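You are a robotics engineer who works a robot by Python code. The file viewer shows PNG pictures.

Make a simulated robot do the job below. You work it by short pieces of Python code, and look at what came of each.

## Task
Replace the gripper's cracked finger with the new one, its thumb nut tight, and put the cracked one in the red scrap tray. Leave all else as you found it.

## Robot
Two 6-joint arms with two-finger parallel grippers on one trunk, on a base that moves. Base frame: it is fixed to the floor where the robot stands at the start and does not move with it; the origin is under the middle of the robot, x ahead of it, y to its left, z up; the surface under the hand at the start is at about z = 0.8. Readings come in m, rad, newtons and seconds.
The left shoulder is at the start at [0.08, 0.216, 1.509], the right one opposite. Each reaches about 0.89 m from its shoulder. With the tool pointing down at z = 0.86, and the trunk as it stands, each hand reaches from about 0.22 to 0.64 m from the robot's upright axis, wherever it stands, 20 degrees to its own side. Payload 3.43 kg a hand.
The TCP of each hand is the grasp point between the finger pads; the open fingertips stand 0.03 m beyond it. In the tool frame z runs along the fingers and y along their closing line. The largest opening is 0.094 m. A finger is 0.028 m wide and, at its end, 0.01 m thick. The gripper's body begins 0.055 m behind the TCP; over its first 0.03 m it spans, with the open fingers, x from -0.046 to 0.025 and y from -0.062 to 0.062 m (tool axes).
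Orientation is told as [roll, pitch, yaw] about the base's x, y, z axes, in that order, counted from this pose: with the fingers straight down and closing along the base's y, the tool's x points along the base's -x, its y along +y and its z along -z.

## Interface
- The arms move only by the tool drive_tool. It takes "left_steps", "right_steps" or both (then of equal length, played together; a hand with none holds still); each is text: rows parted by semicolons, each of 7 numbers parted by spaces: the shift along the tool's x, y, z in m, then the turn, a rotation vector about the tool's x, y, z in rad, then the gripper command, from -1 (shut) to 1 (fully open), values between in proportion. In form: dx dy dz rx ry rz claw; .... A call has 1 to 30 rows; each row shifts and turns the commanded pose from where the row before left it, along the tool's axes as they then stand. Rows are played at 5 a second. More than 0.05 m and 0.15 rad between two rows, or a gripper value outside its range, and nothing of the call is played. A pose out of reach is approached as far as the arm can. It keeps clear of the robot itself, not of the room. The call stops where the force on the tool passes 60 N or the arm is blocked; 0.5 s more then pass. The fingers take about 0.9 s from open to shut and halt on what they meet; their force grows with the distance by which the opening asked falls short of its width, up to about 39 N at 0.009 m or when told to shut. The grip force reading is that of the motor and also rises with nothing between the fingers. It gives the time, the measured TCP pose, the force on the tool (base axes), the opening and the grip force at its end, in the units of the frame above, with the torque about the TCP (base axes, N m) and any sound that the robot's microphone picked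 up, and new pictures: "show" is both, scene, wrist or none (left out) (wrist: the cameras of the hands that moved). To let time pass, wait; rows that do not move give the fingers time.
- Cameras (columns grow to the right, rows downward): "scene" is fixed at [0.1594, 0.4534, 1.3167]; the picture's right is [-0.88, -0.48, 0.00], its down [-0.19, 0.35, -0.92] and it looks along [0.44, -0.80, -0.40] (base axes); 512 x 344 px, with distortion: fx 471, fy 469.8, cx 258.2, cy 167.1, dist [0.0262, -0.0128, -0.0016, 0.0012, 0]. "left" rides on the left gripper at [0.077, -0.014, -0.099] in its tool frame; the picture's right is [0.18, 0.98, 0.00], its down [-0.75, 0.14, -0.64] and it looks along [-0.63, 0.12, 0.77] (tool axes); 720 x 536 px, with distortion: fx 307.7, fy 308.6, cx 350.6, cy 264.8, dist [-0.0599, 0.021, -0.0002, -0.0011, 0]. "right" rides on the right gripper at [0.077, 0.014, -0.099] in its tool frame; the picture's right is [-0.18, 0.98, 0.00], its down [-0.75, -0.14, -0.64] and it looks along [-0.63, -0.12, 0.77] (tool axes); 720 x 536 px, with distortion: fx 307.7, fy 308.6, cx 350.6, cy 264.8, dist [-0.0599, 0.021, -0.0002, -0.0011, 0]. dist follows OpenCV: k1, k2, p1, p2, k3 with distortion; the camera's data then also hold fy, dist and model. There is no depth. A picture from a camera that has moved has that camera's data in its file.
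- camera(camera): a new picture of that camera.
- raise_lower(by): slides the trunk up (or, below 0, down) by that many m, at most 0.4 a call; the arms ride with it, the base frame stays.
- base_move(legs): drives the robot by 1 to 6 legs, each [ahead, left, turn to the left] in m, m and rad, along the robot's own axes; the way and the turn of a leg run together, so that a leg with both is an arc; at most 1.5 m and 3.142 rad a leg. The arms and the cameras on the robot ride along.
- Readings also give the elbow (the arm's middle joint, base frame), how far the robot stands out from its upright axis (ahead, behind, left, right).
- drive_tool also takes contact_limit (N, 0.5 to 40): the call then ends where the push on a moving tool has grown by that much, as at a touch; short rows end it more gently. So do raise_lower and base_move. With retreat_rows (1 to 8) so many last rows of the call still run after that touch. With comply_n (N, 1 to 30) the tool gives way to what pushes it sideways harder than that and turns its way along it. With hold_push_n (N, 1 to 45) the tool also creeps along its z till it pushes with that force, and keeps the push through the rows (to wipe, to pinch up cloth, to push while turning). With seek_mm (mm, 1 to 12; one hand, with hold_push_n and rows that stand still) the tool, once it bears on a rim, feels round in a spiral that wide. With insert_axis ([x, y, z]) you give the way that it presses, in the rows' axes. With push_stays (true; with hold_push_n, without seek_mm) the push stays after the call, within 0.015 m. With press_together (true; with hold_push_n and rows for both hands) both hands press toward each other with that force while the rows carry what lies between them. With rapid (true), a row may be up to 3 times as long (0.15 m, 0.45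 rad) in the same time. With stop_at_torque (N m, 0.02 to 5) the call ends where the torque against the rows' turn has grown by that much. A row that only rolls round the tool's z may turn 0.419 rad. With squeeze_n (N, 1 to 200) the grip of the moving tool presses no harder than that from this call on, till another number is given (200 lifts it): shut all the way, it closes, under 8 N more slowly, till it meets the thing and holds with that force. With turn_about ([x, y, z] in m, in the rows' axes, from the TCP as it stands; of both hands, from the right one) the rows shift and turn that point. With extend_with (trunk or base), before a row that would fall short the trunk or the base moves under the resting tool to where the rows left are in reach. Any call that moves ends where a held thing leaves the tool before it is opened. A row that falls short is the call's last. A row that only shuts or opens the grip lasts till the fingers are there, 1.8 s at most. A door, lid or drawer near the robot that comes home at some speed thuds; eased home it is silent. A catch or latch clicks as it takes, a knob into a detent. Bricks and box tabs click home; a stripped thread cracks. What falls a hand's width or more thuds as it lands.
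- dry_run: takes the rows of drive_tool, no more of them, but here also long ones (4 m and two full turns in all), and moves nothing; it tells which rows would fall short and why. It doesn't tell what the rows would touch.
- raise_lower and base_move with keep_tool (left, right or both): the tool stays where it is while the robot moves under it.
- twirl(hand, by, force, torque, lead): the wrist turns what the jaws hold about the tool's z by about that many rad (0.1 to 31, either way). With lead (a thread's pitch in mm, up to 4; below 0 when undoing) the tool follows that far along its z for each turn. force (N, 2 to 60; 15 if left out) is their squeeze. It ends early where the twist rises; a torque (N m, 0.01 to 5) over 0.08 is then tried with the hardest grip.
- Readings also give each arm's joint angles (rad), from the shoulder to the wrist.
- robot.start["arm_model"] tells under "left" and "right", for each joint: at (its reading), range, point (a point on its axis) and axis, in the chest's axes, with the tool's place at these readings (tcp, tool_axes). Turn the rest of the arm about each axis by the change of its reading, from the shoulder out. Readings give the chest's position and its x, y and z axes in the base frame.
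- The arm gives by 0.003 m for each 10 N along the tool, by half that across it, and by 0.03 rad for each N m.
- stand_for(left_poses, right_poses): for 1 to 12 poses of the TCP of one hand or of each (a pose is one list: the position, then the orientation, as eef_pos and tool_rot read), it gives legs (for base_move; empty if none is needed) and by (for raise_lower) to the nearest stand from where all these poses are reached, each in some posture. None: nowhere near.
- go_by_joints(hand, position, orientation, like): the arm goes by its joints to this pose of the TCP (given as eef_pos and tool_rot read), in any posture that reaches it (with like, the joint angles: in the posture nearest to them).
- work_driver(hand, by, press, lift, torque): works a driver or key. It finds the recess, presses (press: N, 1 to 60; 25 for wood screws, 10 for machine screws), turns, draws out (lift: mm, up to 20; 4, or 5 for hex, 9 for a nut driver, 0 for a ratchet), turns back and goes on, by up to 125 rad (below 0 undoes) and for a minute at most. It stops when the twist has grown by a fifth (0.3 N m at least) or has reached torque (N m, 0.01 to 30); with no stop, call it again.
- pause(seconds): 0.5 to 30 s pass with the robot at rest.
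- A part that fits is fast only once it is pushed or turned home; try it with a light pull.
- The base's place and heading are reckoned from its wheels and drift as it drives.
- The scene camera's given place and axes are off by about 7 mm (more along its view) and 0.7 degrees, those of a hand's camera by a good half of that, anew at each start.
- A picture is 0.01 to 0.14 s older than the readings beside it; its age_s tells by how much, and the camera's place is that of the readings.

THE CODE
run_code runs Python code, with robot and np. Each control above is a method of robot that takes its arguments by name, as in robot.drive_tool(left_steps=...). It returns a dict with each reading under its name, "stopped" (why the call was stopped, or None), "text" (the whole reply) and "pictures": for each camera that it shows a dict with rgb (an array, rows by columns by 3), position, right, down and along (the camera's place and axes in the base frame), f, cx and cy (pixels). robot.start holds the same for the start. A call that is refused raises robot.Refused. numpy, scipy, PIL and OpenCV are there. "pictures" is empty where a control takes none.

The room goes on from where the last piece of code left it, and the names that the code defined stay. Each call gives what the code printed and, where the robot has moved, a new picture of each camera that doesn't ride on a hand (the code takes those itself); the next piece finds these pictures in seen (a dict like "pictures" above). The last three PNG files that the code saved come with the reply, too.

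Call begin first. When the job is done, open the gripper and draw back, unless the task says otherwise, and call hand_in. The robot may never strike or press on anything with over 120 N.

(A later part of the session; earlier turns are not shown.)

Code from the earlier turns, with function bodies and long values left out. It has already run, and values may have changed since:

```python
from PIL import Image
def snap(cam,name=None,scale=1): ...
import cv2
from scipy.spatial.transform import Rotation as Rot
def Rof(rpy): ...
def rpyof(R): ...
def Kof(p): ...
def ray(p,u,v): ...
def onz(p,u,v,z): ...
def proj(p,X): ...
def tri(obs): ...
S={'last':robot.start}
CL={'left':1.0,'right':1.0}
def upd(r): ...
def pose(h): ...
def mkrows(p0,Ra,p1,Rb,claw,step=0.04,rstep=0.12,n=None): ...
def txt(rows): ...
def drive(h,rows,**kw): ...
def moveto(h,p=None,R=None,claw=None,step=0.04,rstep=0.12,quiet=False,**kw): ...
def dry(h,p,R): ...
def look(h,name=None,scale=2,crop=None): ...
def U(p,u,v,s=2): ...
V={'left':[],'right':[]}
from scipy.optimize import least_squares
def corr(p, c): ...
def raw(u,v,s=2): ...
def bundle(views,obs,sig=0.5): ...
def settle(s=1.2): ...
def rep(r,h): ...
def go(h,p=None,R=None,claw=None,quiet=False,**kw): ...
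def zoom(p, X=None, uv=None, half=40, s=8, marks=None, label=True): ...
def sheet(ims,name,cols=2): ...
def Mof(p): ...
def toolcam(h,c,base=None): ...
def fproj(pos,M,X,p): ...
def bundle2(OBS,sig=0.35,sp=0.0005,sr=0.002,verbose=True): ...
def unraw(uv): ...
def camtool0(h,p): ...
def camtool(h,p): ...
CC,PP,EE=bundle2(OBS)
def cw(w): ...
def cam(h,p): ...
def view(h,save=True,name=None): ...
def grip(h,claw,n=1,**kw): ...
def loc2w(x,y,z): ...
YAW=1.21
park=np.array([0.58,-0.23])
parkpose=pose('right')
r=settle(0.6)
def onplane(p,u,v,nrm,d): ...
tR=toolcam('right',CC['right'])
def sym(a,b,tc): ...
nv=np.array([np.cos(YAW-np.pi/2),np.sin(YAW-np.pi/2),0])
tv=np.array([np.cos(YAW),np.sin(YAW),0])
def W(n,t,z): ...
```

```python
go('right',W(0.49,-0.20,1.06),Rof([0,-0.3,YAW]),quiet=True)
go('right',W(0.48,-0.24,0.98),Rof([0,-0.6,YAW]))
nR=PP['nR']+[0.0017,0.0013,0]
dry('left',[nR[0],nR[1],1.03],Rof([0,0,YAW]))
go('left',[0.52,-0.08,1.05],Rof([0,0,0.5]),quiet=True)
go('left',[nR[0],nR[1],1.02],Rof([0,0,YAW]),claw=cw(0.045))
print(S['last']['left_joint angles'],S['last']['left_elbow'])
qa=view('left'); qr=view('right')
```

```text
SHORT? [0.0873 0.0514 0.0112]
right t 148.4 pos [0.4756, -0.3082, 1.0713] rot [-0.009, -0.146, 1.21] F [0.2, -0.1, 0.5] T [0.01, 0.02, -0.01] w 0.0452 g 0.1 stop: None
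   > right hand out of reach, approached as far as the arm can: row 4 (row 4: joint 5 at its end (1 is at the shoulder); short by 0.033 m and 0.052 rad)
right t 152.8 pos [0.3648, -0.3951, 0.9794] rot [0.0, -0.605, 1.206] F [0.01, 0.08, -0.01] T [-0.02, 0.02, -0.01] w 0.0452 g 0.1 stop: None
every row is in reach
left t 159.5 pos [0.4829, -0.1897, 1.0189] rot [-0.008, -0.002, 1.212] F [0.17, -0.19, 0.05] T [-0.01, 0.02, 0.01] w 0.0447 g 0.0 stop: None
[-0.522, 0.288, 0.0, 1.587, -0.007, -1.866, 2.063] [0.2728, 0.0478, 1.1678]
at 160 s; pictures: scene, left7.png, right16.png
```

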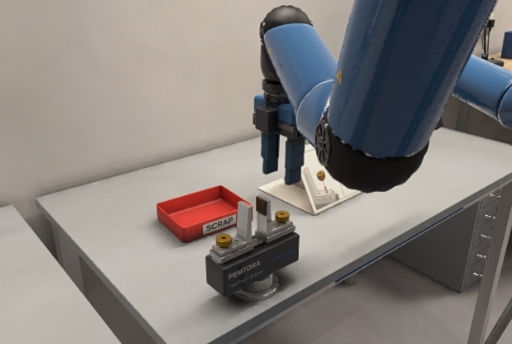

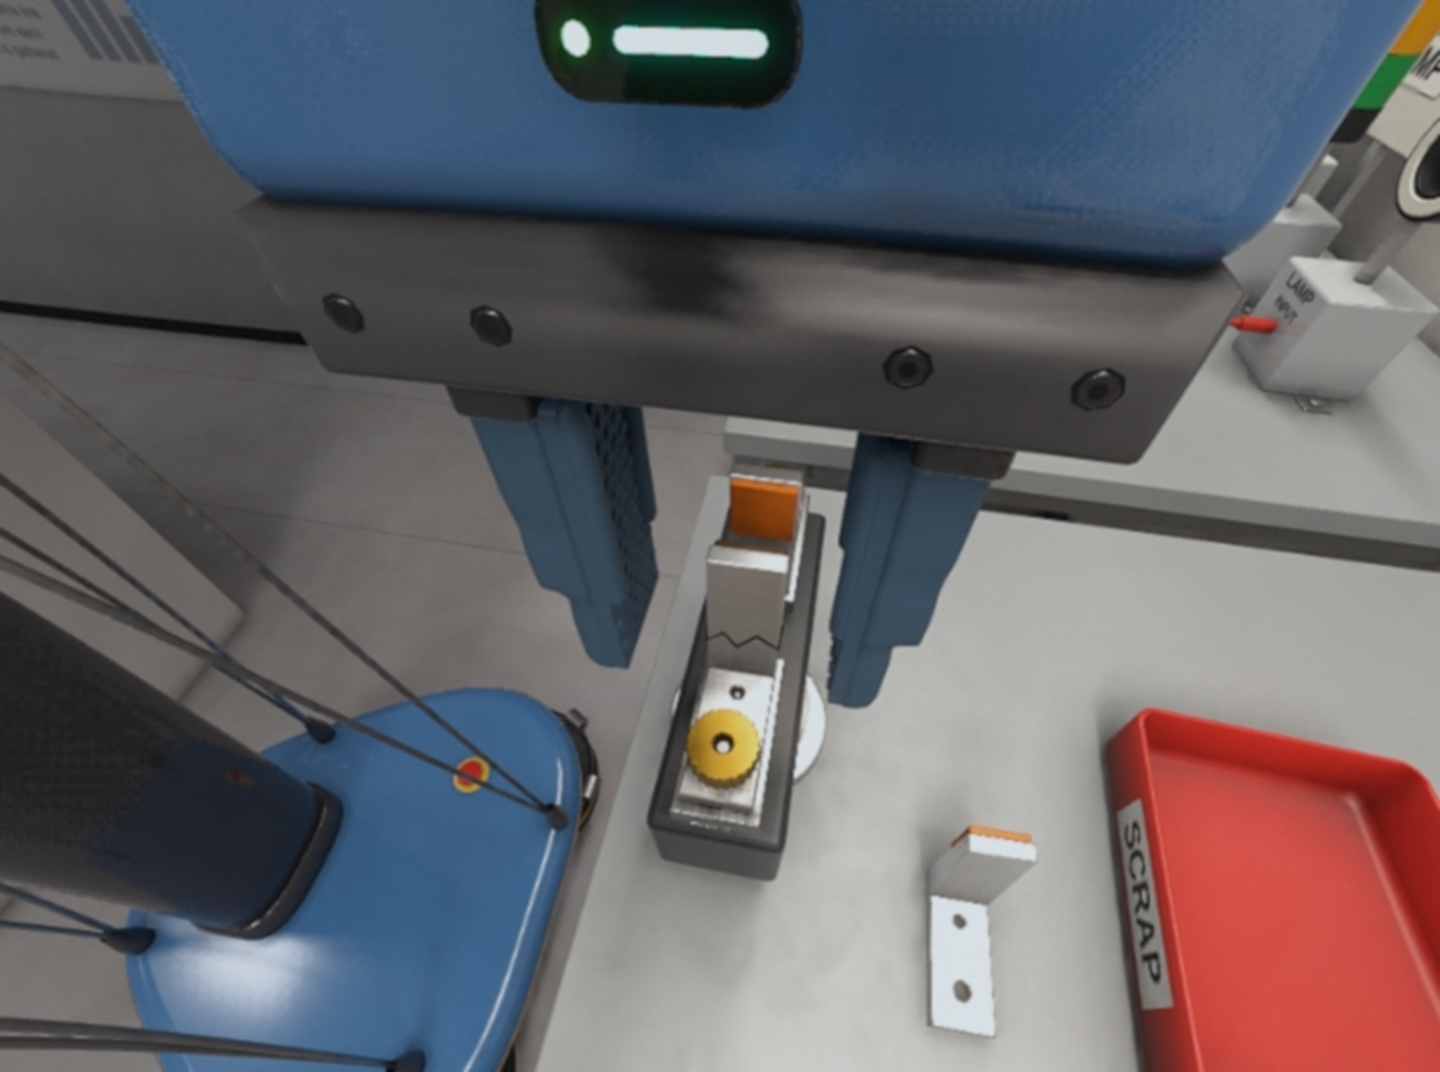

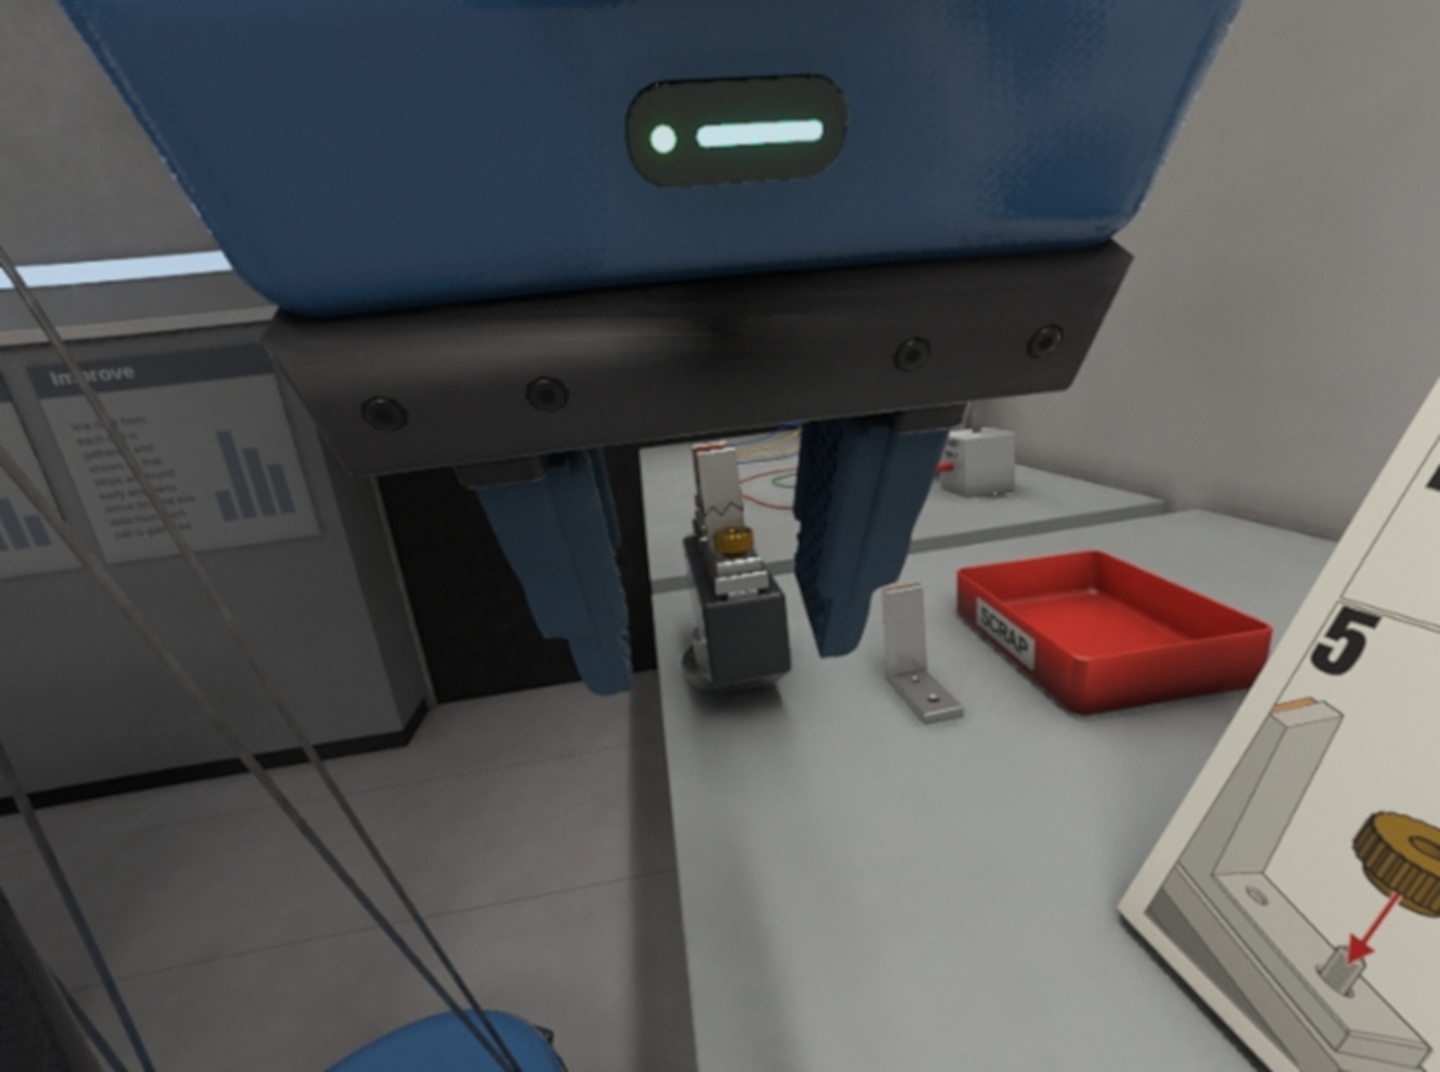

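```python
from scipy.ndimage import map_coordinates, gaussian_filter
def circ(c,r,n=48,a0=0,a1=2*np.pi):
    a=np.linspace(a0,a1,n); return np.array(c)+r*np.stack([np.cos(a),np.sin(a),0*a],1)
def yellow(p):
    a=p['rgb'].astype(float); return (a[...,0]+a[...,1])/2-a[...,2]
def nuthole(q,c,rh=0.0033):
    # centre of the hole in the nut's top: edge fit on yellowness
    Y=gaussian_filter(yellow(q),0.5); c=np.array(c,float)
    for it in range(4):
        pts=[]
        for a in np.linspace(0,2*np.pi,32,endpoint=False):
            rr=np.linspace(0.0008,0.0075,40); X=c+np.outer(rr,[np.cos(a),np.sin(a),0]); uv=proj(q,X)
            y=map_coordinates(Y,[uv[:,1],uv[:,0]],order=1); hi=np.median(y[-8:]); lo=y.min(); th=(hi+lo)/2
            idx=np.where(y<th)[0]
            if len(idx)==0 or idx[-1]>=39: continue
            k=idx[-1]; r=rr[k]+(th-y[k])/(y[k+1]-y[k])*(rr[1]-rr[0]); pts.append(c[:2]+r*np.array([np.cos(a),np.sin(a)]))
        pts=np.array(pts); s=least_squares(lambda x:np.linalg.norm(pts-x[:2],axis=1)-x[2],[*c[:2],rh],loss='soft_l1',f_scale=1e-4,x_scale=1e-3); c[:2]=s.x[:2]
    return c,s.x[2]
def fine(h,p,R,tol=0.0009,rtol=0.006,n=4,**kw):
    for i in range(n):
        p0,Ra=pose(h); e=np.array(p)-p0; er=np.linalg.norm(Rot.from_matrix(R@Ra.T).as_rotvec())
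        if np.linalg.norm(e)<tol and er<rtol: break
        g=1 if i==0 else 0.7
        r=go(h,p0+g*e,Rot.from_rotvec(g*Rot.from_matrix(R@Ra.T).as_rotvec()).as_matrix()@Ra,quiet=True,**kw)
        if r['stopped']: break
    rep(S['last'],h)
NV=[qa]
for yaw,z in ((-0.36,1.01),(-1.3,1.01),(0.4,1.0),(YAW,1.0)):
    go('left',[nR[0],nR[1],z],Rof([0,0,yaw])); NV.append(view('left',False))
ob=[]
for q in NV:
    c,r=nuthole(q,nR); print(c,r); ob.append((q,*proj(q,c)[0]))
print(tri(ob))
X=tri(ob)[0]
sheet([zoom(q,X,half=40,s=6,marks=[circ(X,0.0125),circ(X,0.0033)],label=False) for q in NV],'z.png',3)
```

```text
left t 164.0 pos [0.4794, -0.1891, 1.012] rot [0.001, 0.003, -0.363] F [-0.13, -0.1, 0.06] T [0.02, -0.01, -0.01] w 0.0447 g 0.0 stop: None
left t 167.3 pos [0.4797, -0.1904, 1.011] rot [0.0, -0.004, -1.298] F [0.09, -0.18, 0.09] T [-0.02, 0.03, -0.03] w 0.0447 g 0.0 stop: None
left t 171.8 pos [0.4783, -0.1873, 1.0002] rot [0.004, 0.002, 0.399] F [-0.08, 0.16, -0.05] T [0.03, -0.01, 0.01] w 0.0447 g 0.0 stop: None
left t 174.8 pos [0.4802, -0.1901, 0.9995] rot [0.001, 0.003, 1.212] F [0.04, 0.13, -0.22] T [0.02, -0.01, 0.01] w 0.0447 g 0.0 stop: None
[ 0.4786 -0.1889  0.9206] 0.003248371556553381
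[ 0.4784 -0.1888  0.9206] 0.003408416309442977
[ 0.4792 -0.189   0.9206] 0.002294275874250836
[ 0.4777 -0.1891  0.9206] 0.003054691303647372
[ 0.4781 -0.1899  0.9206] 0.0032240689818166953
(array([ 0.4786, -0.189 ,  0.9198]), [0.4, 0.2, 0.8, 0.5, 0.7])
at 175 s; pictures: scene, z.png
```

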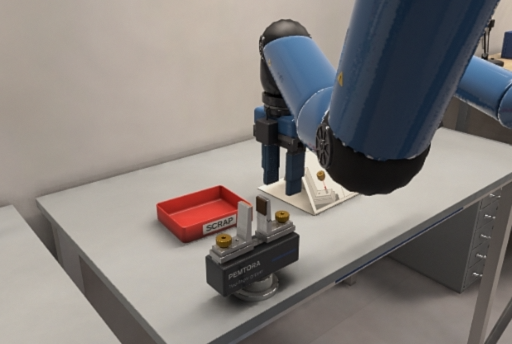

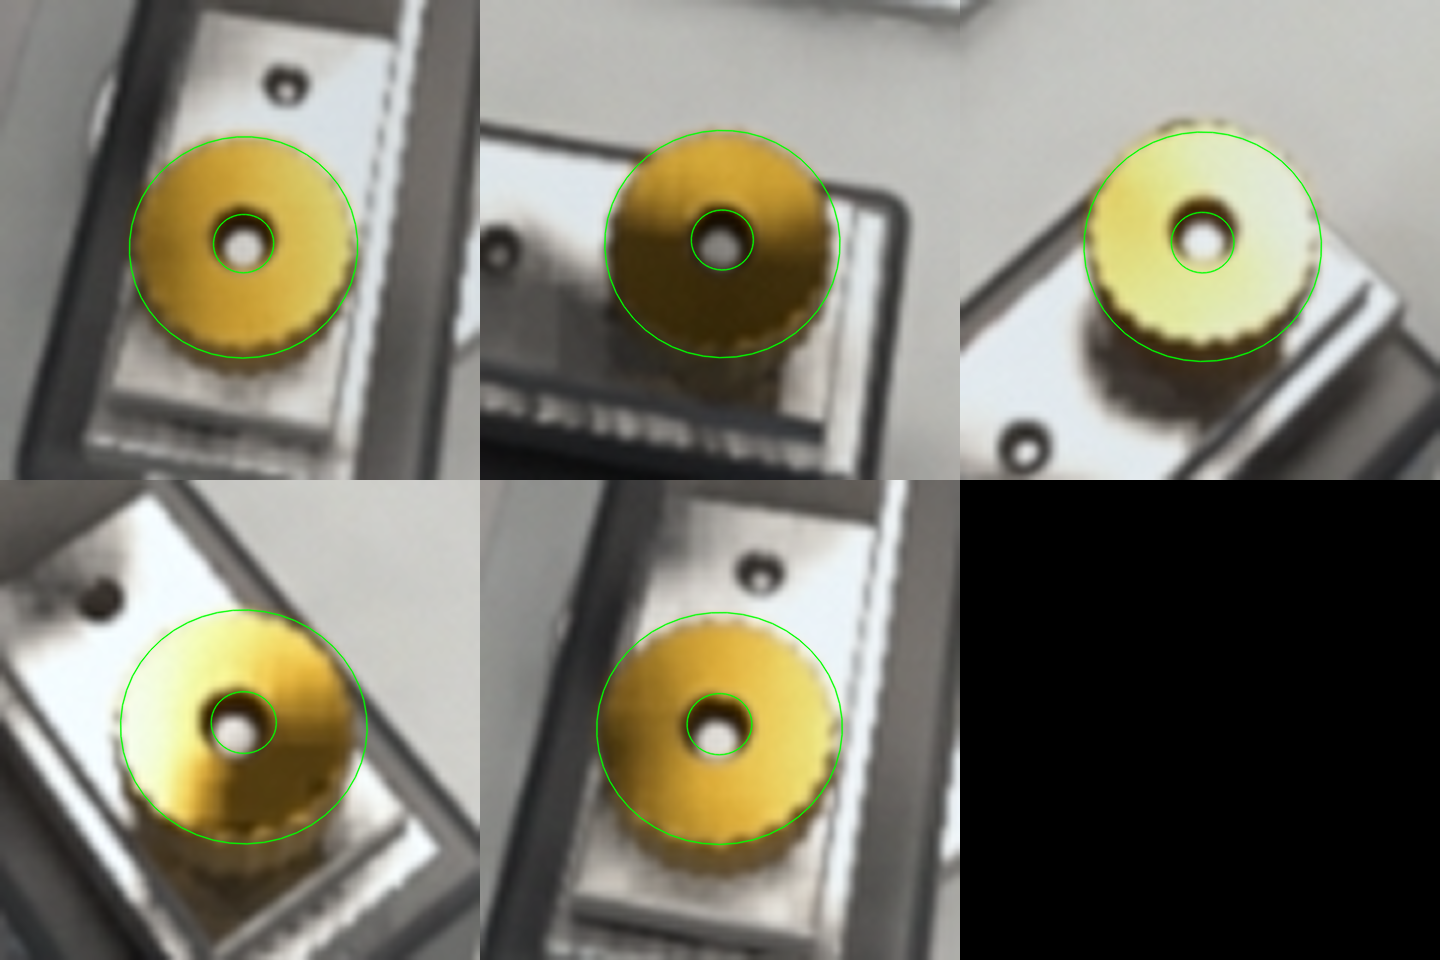

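```python
NUT=np.array([0.4783,-0.1892,0.921])
fine('left',[*NUT[:2],0.975],Rof([0,0,YAW]),claw=cw(0.036))
go('left',[*NUT[:2],0.9405],Rof([0,0,YAW]),contact_limit=5)
fine('left',[*NUT[:2],0.9405],Rof([0,0,YAW]),contact_limit=5)
ql=view('left',False); qr=view('right',False)
sheet([zoom(ql,NUT,half=90,s=4,marks=[circ(NUT,0.012),circ(NUT,0.0035)],label=False),zoom(qr,NUT,half=45,s=8,label=False)],'z.png',2)
```

```text
left t 176.7 pos [0.4782, -0.1886, 0.9756] rot [0.001, 0.003, 1.212] F [0.18, 0.06, -0.07] T [-0.02, 0.0, 0.0] w 0.0356 g 0.0 stop: None
left t 179.7 pos [0.479, -0.187, 0.9411] rot [-0.006, -0.005, 1.204] F [0.11, 0.05, 0.06] T [0.01, 0.0, 0.03] w 0.0356 g 0.0 stop: None
left t 186.8 pos [0.4764, -0.1902, 0.9394] rot [0.003, 0.003, 1.205] F [0.03, -0.14, -0.09] T [0.01, 0.02, 0.05] w 0.0356 g 0.1 stop: None
at 187 s; pictures: scene, z.png
```

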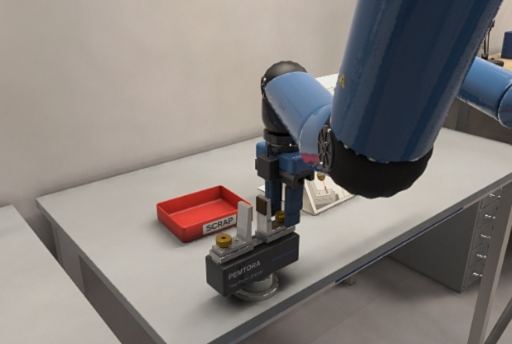

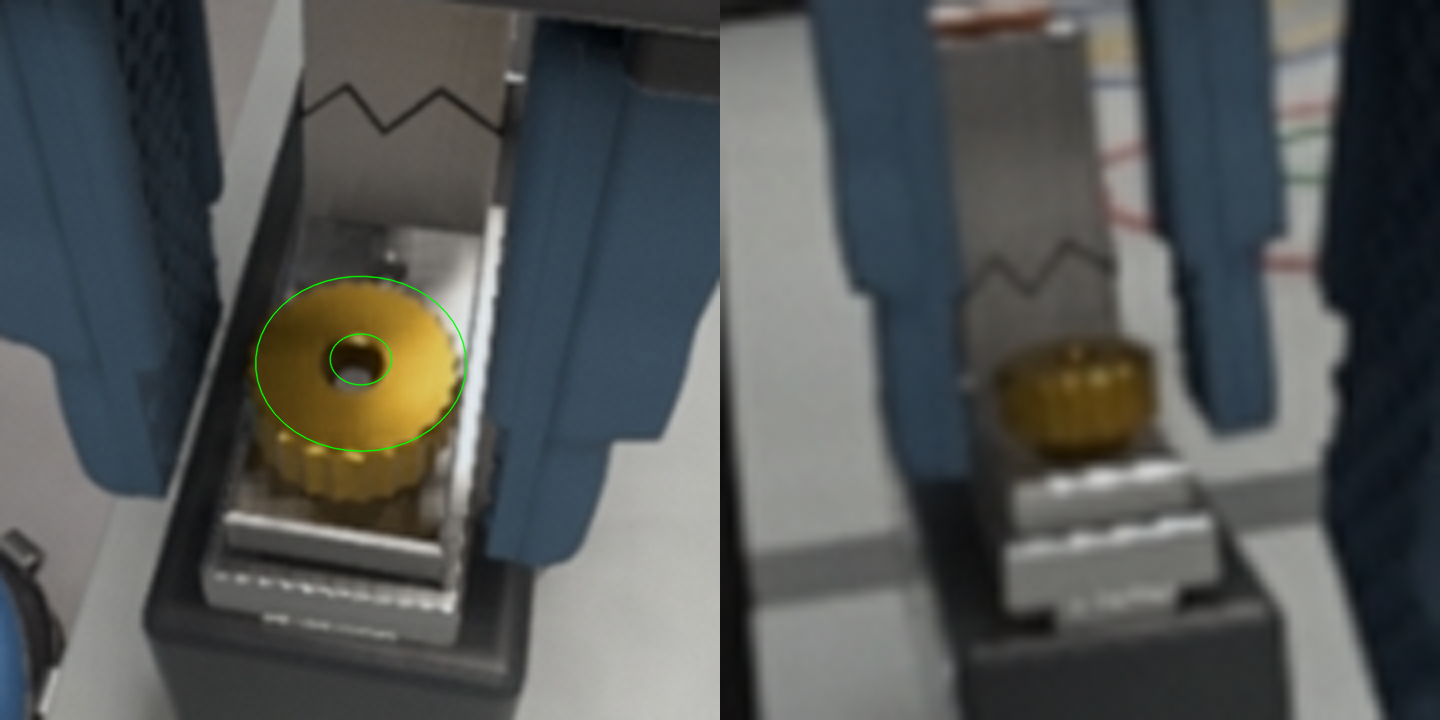

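```python
def tcam(h,p):
    q=toolcam(h,CC[h],p); return q
def nutfit(q,c,r=0.012,free_z=False,axis=None):
    # fit the nut's top face (outer rim, far half and sides) and its hole by gradient; returns centre in q's frame
    g=cv2.GaussianBlur(q['rgb'].astype(np.float32),(0,0),0.7)
    Y=(g[...,0]+g[...,1])/2-g[...,2]
    c=np.array(c,float); o=np.array(q['position']); d=(o-c)[:2]; a0=np.arctan2(d[1],d[0])
    for it in range(4):
        pts=[]
        for a in a0+np.pi+np.linspace(-1.65,1.65,41):
            rr=np.linspace(r-0.003,r+0.003,41); X=c+np.outer(rr,[np.cos(a),np.sin(a),0]); uv=proj(q,X)
            y=map_coordinates(Y,[uv[:,1],uv[:,0]],order=1); gr=-np.gradient(y); k=np.argmax(gr[2:-2])+2
            w=np.clip(gr[max(k-5,0):k+6],0,None); pts.append(c[:2]+(rr[max(k-5,0):k+6]@w/(w.sum()+1e-9))*np.array([np.cos(a),np.sin(a)]))
        pts=np.array(pts); s=least_squares(lambda x:np.linalg.norm(pts-x[:2],axis=1)-x[2],[*c[:2],r],loss='soft_l1',f_scale=1.5e-4,x_scale=1e-3); c[:2]=s.x[:2]
    return c,s.x[2]
def nut_tool(h='left',zt=None,guess=(0,0)):
    p=robot.camera(camera=h)['pictures'][h]; q=tcam(h,p)
    zt=pose(h)[0][2]-NUT[2] if zt is None else zt
    c,r=nutfit(q,[*guess,zt]); return c,r,q
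for d in [(0,0),(0,0),(0.001,0),(0.001,0),(-0.001,0),(-0.001,0),(0,0.001),(0,-0.001),(0,-0.001),(0,0.001)]:
    drive('left',[[*d,0,0,0,0,CL['left']]]); r=settle(1.5); p0,Ra=pose('left')
    c,rad,q=nut_tool(zt=0.019)
    print(d,'read',np.round(1000*Ra.T@(NUT-p0),1),r['left_tool_rot'],'cam',np.round(1000*c[:2],2),round(rad*1000,2),r['left_joint angles'])
```

```text
(0, 0) read [-1.7 -1.5 18.4] [0.003, 0.003, 1.205] cam [-1.24 -0.34] 11.78 [-0.525, 0.269, 0.0, 1.365, 0.002, -1.632, 2.061]
(0, 0) read [-1.7 -1.5 18.4] [0.003, 0.003, 1.205] cam [-1.27 -0.36] 11.75 [-0.525, 0.267, 0.0, 1.365, 0.002, -1.632, 2.061]
(0.001, 0) read [-1.3 -0.1 18. ] [0.003, 0.003, 1.205] cam [-2.39 -0.75] 11.76 [-0.527, 0.267, 0.0, 1.363, 0.002, -1.632, 2.065]
(0.001, 0) read [-1.7 -1.  18.8] [0.003, 0.003, 1.205] cam [-3.15 -1.25] 11.95 [-0.529, 0.267, 0.0, 1.363, 0.002, -1.63, 2.066]
(-0.001, 0) read [-1.4 -1.3 18.9] [0.003, 0.003, 1.205] cam [-2.09 -0.51] 11.77 [-0.527, 0.269, 0.0, 1.363, 0.002, -1.632, 2.063]
(-0.001, 0) read [-1.4 -1.4 18.9] [0.003, 0.003, 1.205] cam [-2.06 -0.5 ] 11.8 [-0.527, 0.269, 0.0, 1.363, 0.002, -1.632, 2.063]
(0, 0.001) read [-0.6 -1.1 17.7] [0.003, 0.003, 1.205] cam [-1.55 -1.38] 11.8 [-0.527, 0.265, 0.0, 1.367, 0.002, -1.632, 2.063]
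(0, -0.001) read [ 0.8 -0.2 20.6] [0.003, 0.003, 1.205] cam [-0.49 -0.61] 11.63 [-0.524, 0.267, 0.0, 1.368, 0.002, -1.634, 2.061]
(0, -0.001) read [-1.7 -0.1 18.5] [0.003, 0.003, 1.205] cam [-1.2   0.31] 11.8 [-0.525, 0.271, 0.0, 1.361, 0.002, -1.632, 2.061]
(0, 0.001) read [-0.7 -1.8 18.7] [0.003, 0.003, 1.205] cam [-1.7  -0.85] 11.72 [-0.527, 0.267, 0.0, 1.365, 0.002, -1.632, 2.063]
at 206 s; pictures: scene
```

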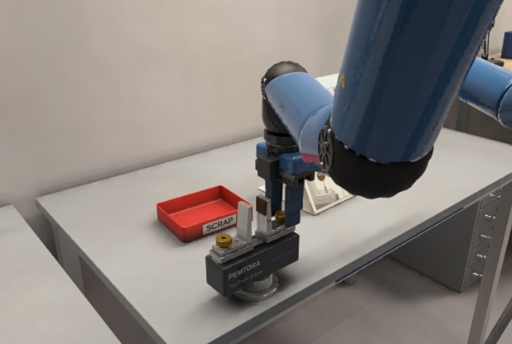

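```python
def step(h,d=(0,0,0),rv=(0,0,0),n=1,claw=None,s=1.0,**kw):
    claw=CL[h] if claw is None else claw
    r=drive(h,[list(np.array(d,float)/n)+list(np.array(rv,float)/n)+[claw]]*n,**kw)
    if r['stopped'] or 'sound' in r['text']: rep(r,h)
    return r if s==0 else settle(s)
step('left',(-0.0014,-0.0006,0)); c,rad,q=nut_tool(zt=0.019); print(c*1000,rad)
grip('left',-1,squeeze_n=12)
c,rad,q=nut_tool(zt=0.019); print(c*1000,rad)
grip('left',-1,squeeze_n=200)
for i in range(6):
    r=step('left',rv=(0,0,-0.02),s=0.6,stop_at_torque=0.7); rep(r,'left')
ql=view('left',False); qr=view('right',False)
sheet([zoom(ql,NUT,half=90,s=4,marks=[circ(NUT,0.012),circ(NUT,0.0035)],label=False),zoom(qr,NUT,half=45,s=8,label=False)],'z.png',2)
```

```text
[ 0.7629 -0.0587 19.    ] 0.011774285275886587
left t 210.3 pos [0.4791, -0.1882, 0.939] rot [0.004, 0.001, 1.205] F [0.97, 1.1, 0.01] T [0.01, -0.06, 0.0] w 0.0245 g 9.3 stop: None
[-0.2511  0.9282 19.    ] 0.011174308180396936
left t 212.4 pos [0.479, -0.1878, 0.9395] rot [0.005, 0.003, 1.201] F [-0.47, 0.41, -0.76] T [-0.09, 0.0, -0.03] w 0.0237 g 36.4 stop: None
left t 213.5 pos [0.4794, -0.1885, 0.9391] rot [0.004, -0.003, 1.22] F [0.83, -0.09, 0.27] T [0.03, 0.0, -0.06] w 0.0237 g 36.8 stop: None
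left t 214.5 pos [0.4794, -0.1885, 0.9391] rot [0.003, -0.002, 1.244] F [1.4, 1.64, 0.45] T [0.03, -0.07, -0.05] w 0.0237 g 36.2 stop: None
left t 215.5 pos [0.4793, -0.1885, 0.9391] rot [0.003, -0.003, 1.264] F [1.61, 2.06, 0.07] T [0.03, 0.0, -0.03] w 0.0237 g 37.2 stop: None
left t 216.8 pos [0.479, -0.1879, 0.9404] rot [0.002, -0.004, 1.285] F [0.94, 1.31, -2.37] T [0.01, 0.0, -0.03] w 0.0237 g 36.4 stop: None
left t 218.1 pos [0.4788, -0.1877, 0.9406] rot [0.005, -0.001, 1.308] F [-0.54, -0.11, -0.29] T [-0.03, 0.0, 0.03] w 0.0237 g 36.5 stop: None
left t 219.7 pos [0.4779, -0.1877, 0.9408] rot [0.004, 0.0, 1.323] F [0.83, -1.23, -0.13] T [-0.05, -0.06, -0.05] w 0.0237 g 36.6 stop: None
at 220 s; pictures: scene, z.png
```

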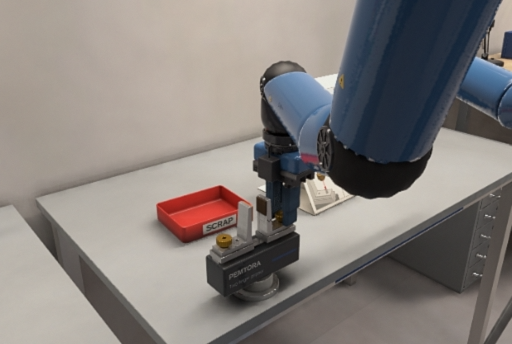

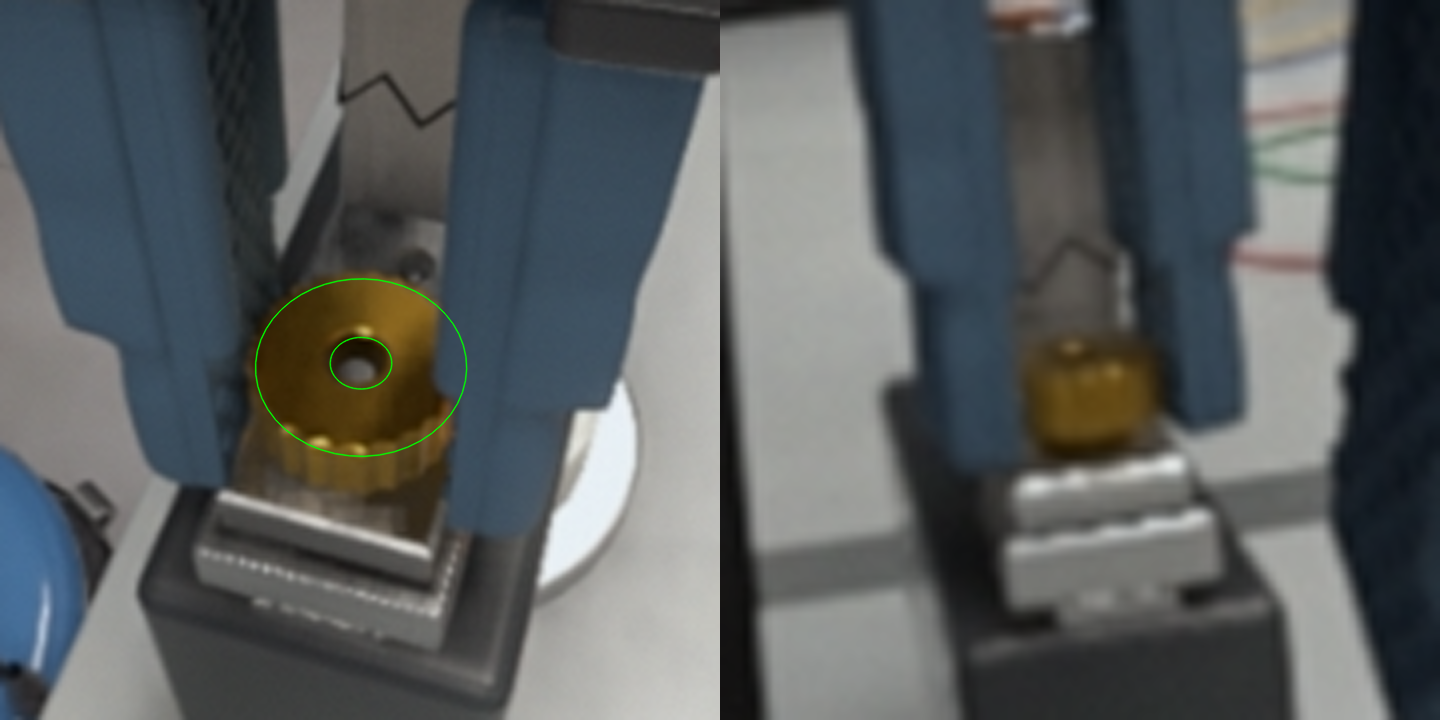

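```python
qr0=qr
r=upd(robot.twirl(hand='left',by=-6.28,force=15,lead=-1.0)); rep(r,'left'); print(r['left_joint angles'])
r=settle(); rep(r,'left')
ql=view('left',False); qr=view('right',False)
sheet([zoom(ql,NUT,half=90,s=4,marks=[circ(NUT,0.012),circ(NUT,0.0035)],label=False),zoom(qr,NUT,half=45,s=8,label=False)],'z.png',2)
```

```text
left t 252.4 pos [0.4807, -0.1892, 0.941] rot [0.006, 0.001, 1.319] F [0.05, 0.17, 0.36] T [0.03, -0.01, 0.0] w 0.038 g 0.1 stop: None
   > fingers rolled: -6.283
   > strokes: 3
[-0.52, 0.276, 0.0, 1.356, 0.003, -1.637, 2.171]
left t 253.6 pos [0.4806, -0.1891, 0.941] rot [0.006, 0.001, 1.319] F [-0.17, 0.11, -0.07] T [0.02, 0.0, -0.01] w 0.038 g 0.0 stop: None
at 254 s; pictures: scene, z.png
```

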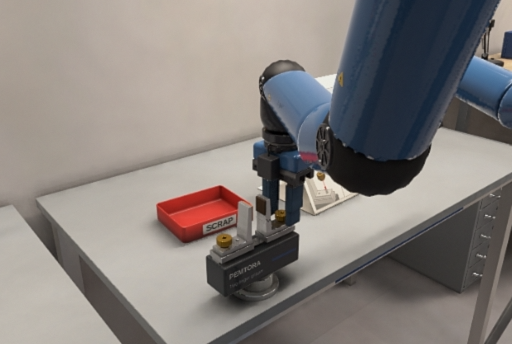

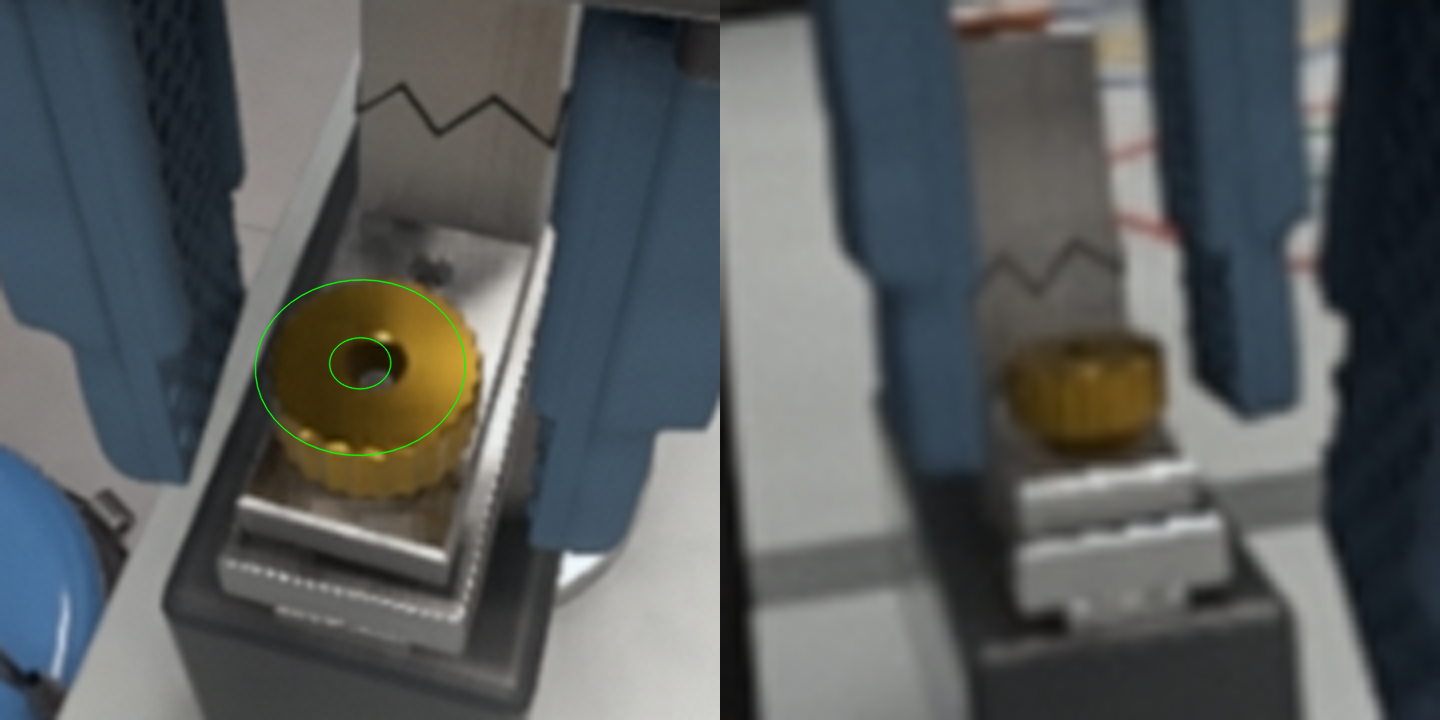

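```python
def shift(pa_,pb_,box):
    # box in upright 2x coords
    x0,y0,x1,y1=[int(v/2) for v in box]
    A=cv2.cvtColor(np.ascontiguousarray(pa_['rgb'][::-1,::-1]),cv2.COLOR_RGB2GRAY).astype(np.float32); B=cv2.cvtColor(np.ascontiguousarray(pb_['rgb'][::-1,::-1]),cv2.COLOR_RGB2GRAY).astype(np.float32)
    Wm=np.array([[1,0,x0],[0,1,y0]],np.float32)
    m=cv2.matchTemplate(B[max(y0-12,0):y1+12,max(x0-12,0):x1+12],A[y0:y1,x0:x1],cv2.TM_CCOEFF_NORMED); iy,ix=np.unravel_index(m.argmax(),m.shape)
    Wm[0,2]=max(x0-12,0)+ix; Wm[1,2]=max(y0-12,0)+iy
    try: cc,Wm=cv2.findTransformECC(A[y0:y1,x0:x1],B,Wm,cv2.MOTION_TRANSLATION,(3,100,1e-5),None,1)
    except Exception as e: cc=-1
    return np.round([Wm[0,2]-x0,Wm[1,2]-y0,cc],2)
for nm,b in dict(body=(720,560,796,690),flange=(676,650,720,700),tray=(950,545,1275,715),new=(880,580,970,725),nut=(716,524,752,558)).items(): print(nm,shift(qr0,qr,b),shift(V['right'][16],qr0,b))
Image.fromarray(np.hstack([zoom(x,uv=(740,580),half=80,s=4,label=False) for x in (qr0,qr)])).save('z.png')
```

```text
body [1.57 0.42 0.98] [-0.65 -0.33  0.99]
flange [1.13 0.29 0.95] [-0.62 -0.01  0.98]
tray [0.39 0.31 1.  ] [-0.37 -0.33  1.  ]
new [0.26 0.19 1.  ] [-0.22 -0.21  1.  ]
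nut [0.44 0.44 0.58] [-2.2  -0.2   0.57]
at 254 s; pictures: z.png
```

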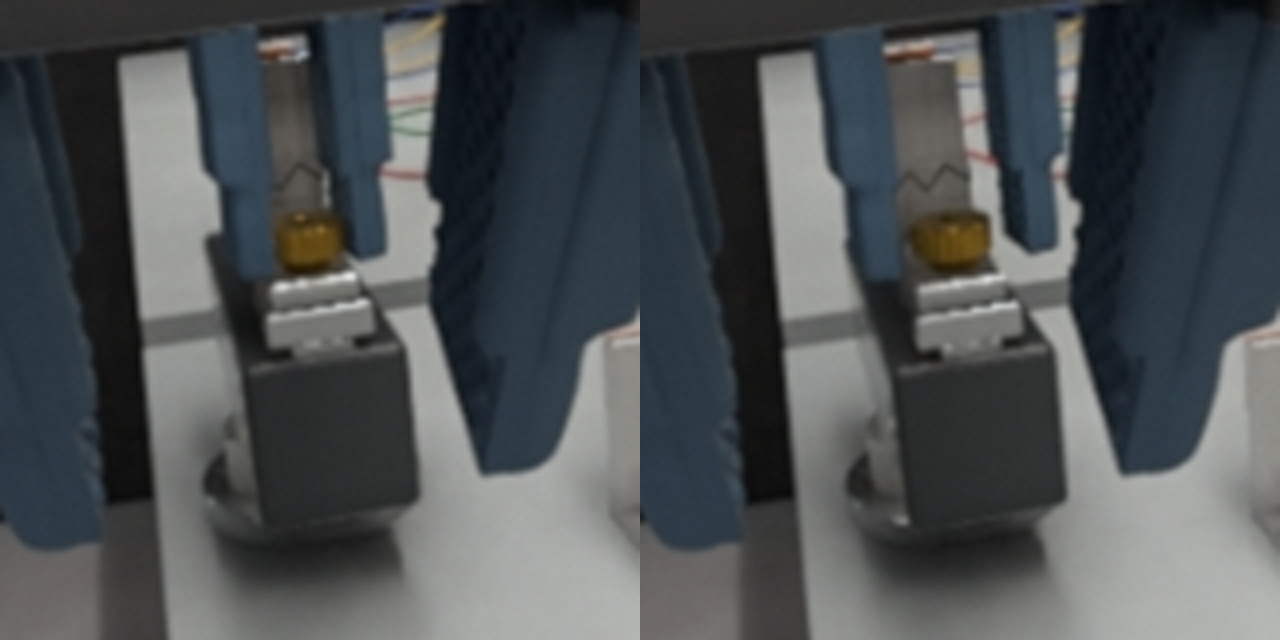

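```python
c,rad,q=nut_tool(zt=0.019); print(c*1000,rad)
qr1=qr
r=upd(robot.twirl(hand='left',by=-18.85,force=12,lead=-1.0)); rep(r,'left'); print(r['left_joint angles'])
r=settle(); rep(r,'left')
ql=view('left',False); qr=view('right',False)
for nm,b in dict(body=(720,560,796,690),flange=(676,650,720,700),tray=(950,545,1275,715),nut=(716,518,752,550)).items(): print(nm,shift(qr1,qr,b))
c,rad,q=nut_tool(zt=0.019); print(c*1000,rad)
sheet([zoom(q,[0,0,0.019],half=90,s=4,marks=[circ([0,0,0.019],0.012),circ([0,0,0.019],0.0035)],label=False),zoom(qr,NUT,half=45,s=8,label=False)],'z.png',2)
```

```text
[ 0.2159  0.4605 19.    ] 0.011720965702608296
left t 325.2 pos [0.4809, -0.1914, 0.944] rot [0.007, 0.001, 1.676] F [-0.11, -0.07, 0.13] T [0.0, 0.04, 0.02] w 0.038 g 0.0 stop: None
   > fingers rolled: -16.057
   > strokes: 6
[-0.52, 0.279, 0.0, 1.358, 0.005, -1.641, 2.529]
left t 326.4 pos [0.4809, -0.1914, 0.944] rot [0.007, 0.001, 1.676] F [0.15, 0.1, -0.32] T [0.0, -0.02, 0.01] w 0.038 g 0.1 stop: None
body [ 1.21 -0.03  0.98]
flange [ 0.59 -0.04  0.98]
tray [-0.02 -0.02  1.  ]
nut [ -9.95 -11.     0.54]
[-0.6717  0.2732 19.    ] 0.011536390120055195
at 326 s; pictures: scene, z.png
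```

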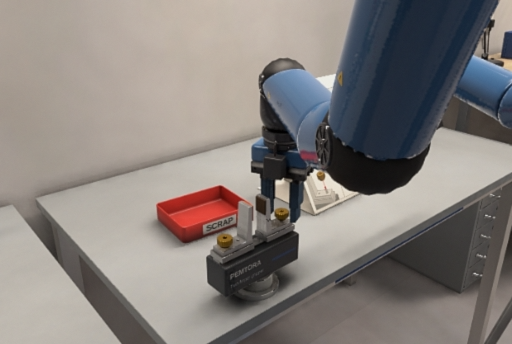

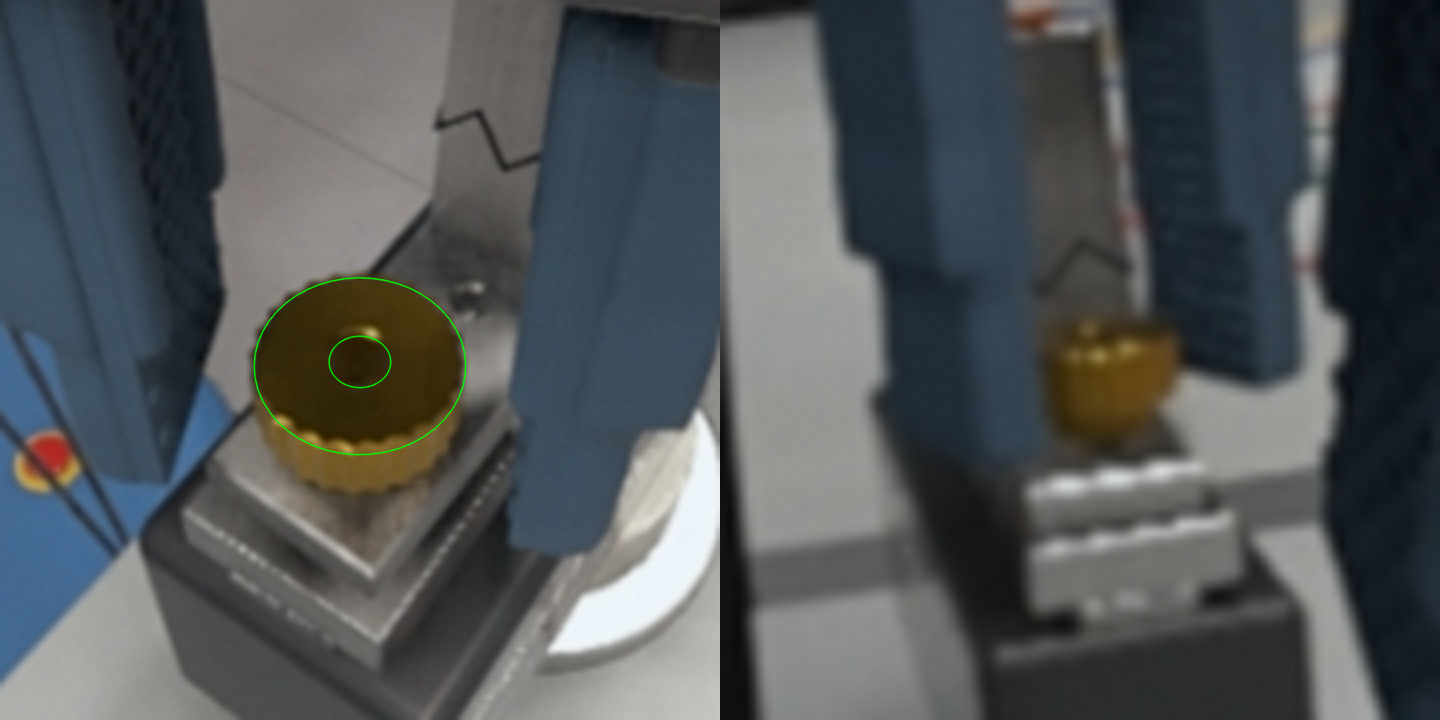

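```python
total=0.12+6.283+16.057
def tw(by,**kw):
    global total
    r=upd(robot.twirl(hand='left',by=by,**kw)); rep(r,'left'); print(r['left_joint angles'])
    total-=r.get('fingers rolled',0); print('total turns',total/2/np.pi)
    return r
def chk(zt=0.019):
    global qr,ql
    qr1=qr
    r=settle(); rep(r,'left')
    ql=view('left',False); qr=view('right',False)
    for nm,b in dict(body=(720,560,796,690),tray=(950,545,1275,715)).items(): print(nm,shift(qr1,qr,b))
    q=tcam('left',ql)
    try:
        c,rad=nutfit(q,[0,0,zt]); print(c*1000,rad)
    except Exception as e: print(e)
    sheet([zoom(q,[0,0,zt],half=90,s=4,marks=[circ([0,0,zt],0.012),circ([0,0,zt],0.0035)],label=False),zoom(qr,NUT,half=45,s=8,label=False)],'z.png',2)
r=tw(-12.6,force=12,lead=-1.0); chk()
```

```text
left t 357.2 pos [0.4808, -0.1929, 0.9489] rot [0.014, -0.001, 1.678] F [0.3, 0.6, -0.4] T [-0.01, 0.01, -0.03] w 0.0238 g 11.1 stop: it has come off its thread and is still held
   > fingers rolled: -6.283
   > strokes: 3
[-0.52, 0.284, 0.0, 1.372, 0.009, -1.663, 2.531]
total turns 4.574590529290348
left t 358.4 pos [0.4808, -0.1926, 0.9492] rot [0.014, -0.001, 1.678] F [0.06, 0.1, -0.24] T [0.0, 0.0, -0.01] w 0.0236 g 37.3 stop: None
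body [ 0.32 -0.03  1.  ]
tray [-0.01 -0.    1.  ]
[-0.8921  1.4651 19.    ] 0.010639138039207005
at 358 s; pictures: scene, z.png
```

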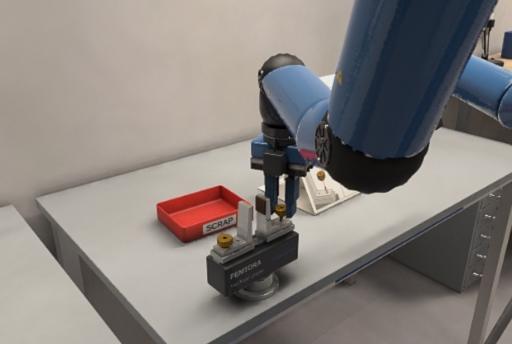

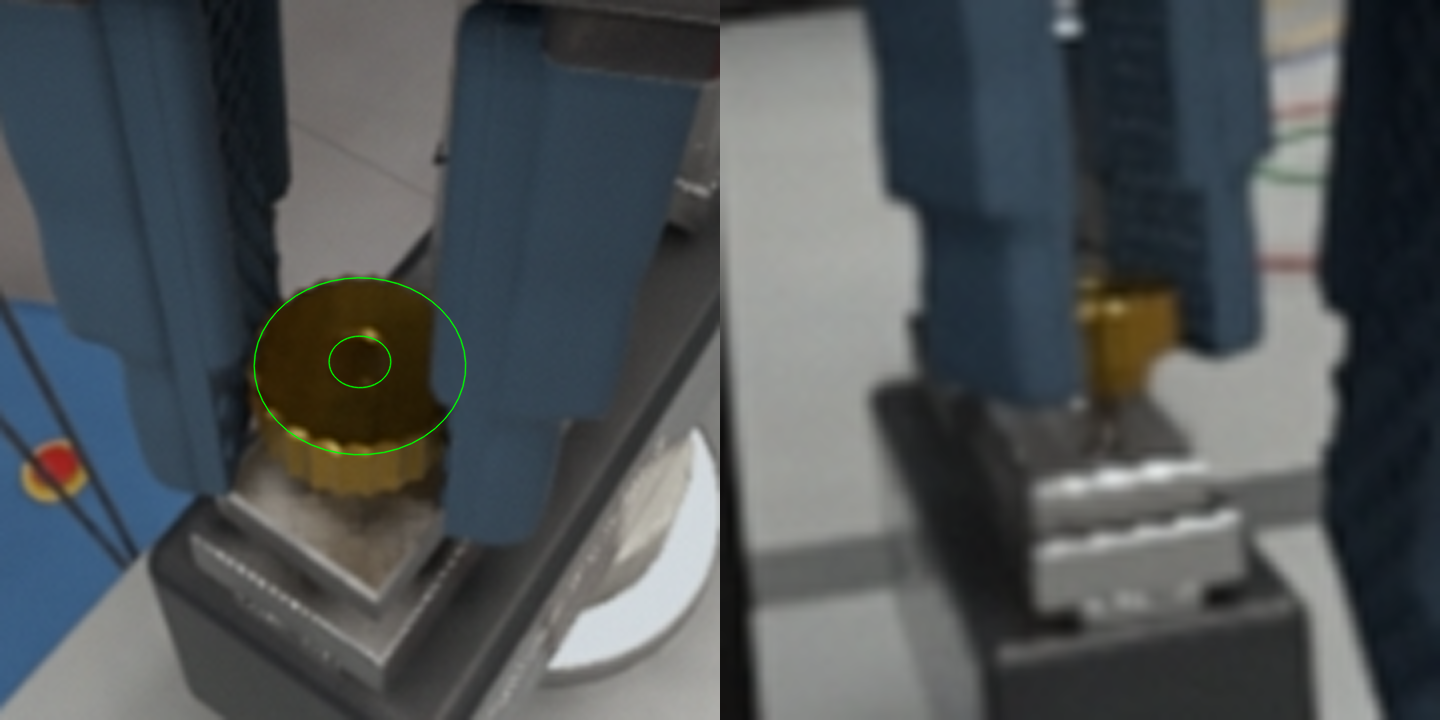

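```python
nutpose_off=pose('left'); ql_off=ql
step('left',(0,0,-0.006),n=4,contact_limit=3); rep(S['last'],'left')
qr_a=view('right',False); ql_a=view('left',False)
step('left',(0,0,-0.014),n=4,contact_limit=3); rep(S['last'],'left')
qr_b=view('right',False); ql_b=view('left',False)
sheet([zoom(tcam('left',ql_a),[0,0,0.03],half=90,s=4,label=False),zoom(qr_a,NUT,half=45,s=8,label=False),zoom(tcam('left',ql_b),[0,0,0.03],half=90,s=4,label=False),zoom(qr_b,NUT,half=45,s=8,label=False)],'z.png',2)
```

```text
left t 360.6 pos [0.482, -0.1928, 0.9555] rot [0.014, -0.001, 1.678] F [0.18, -0.09, -0.37] T [0.01, 0.04, 0.05] w 0.0236 g 36.8 stop: None
left t 362.8 pos [0.4811, -0.192, 0.9681] rot [0.014, -0.001, 1.678] F [0.01, 0.08, -0.49] T [0.0, -0.04, -0.03] w 0.0236 g 37.1 stop: None
at 363 s; pictures: scene, z.png
```

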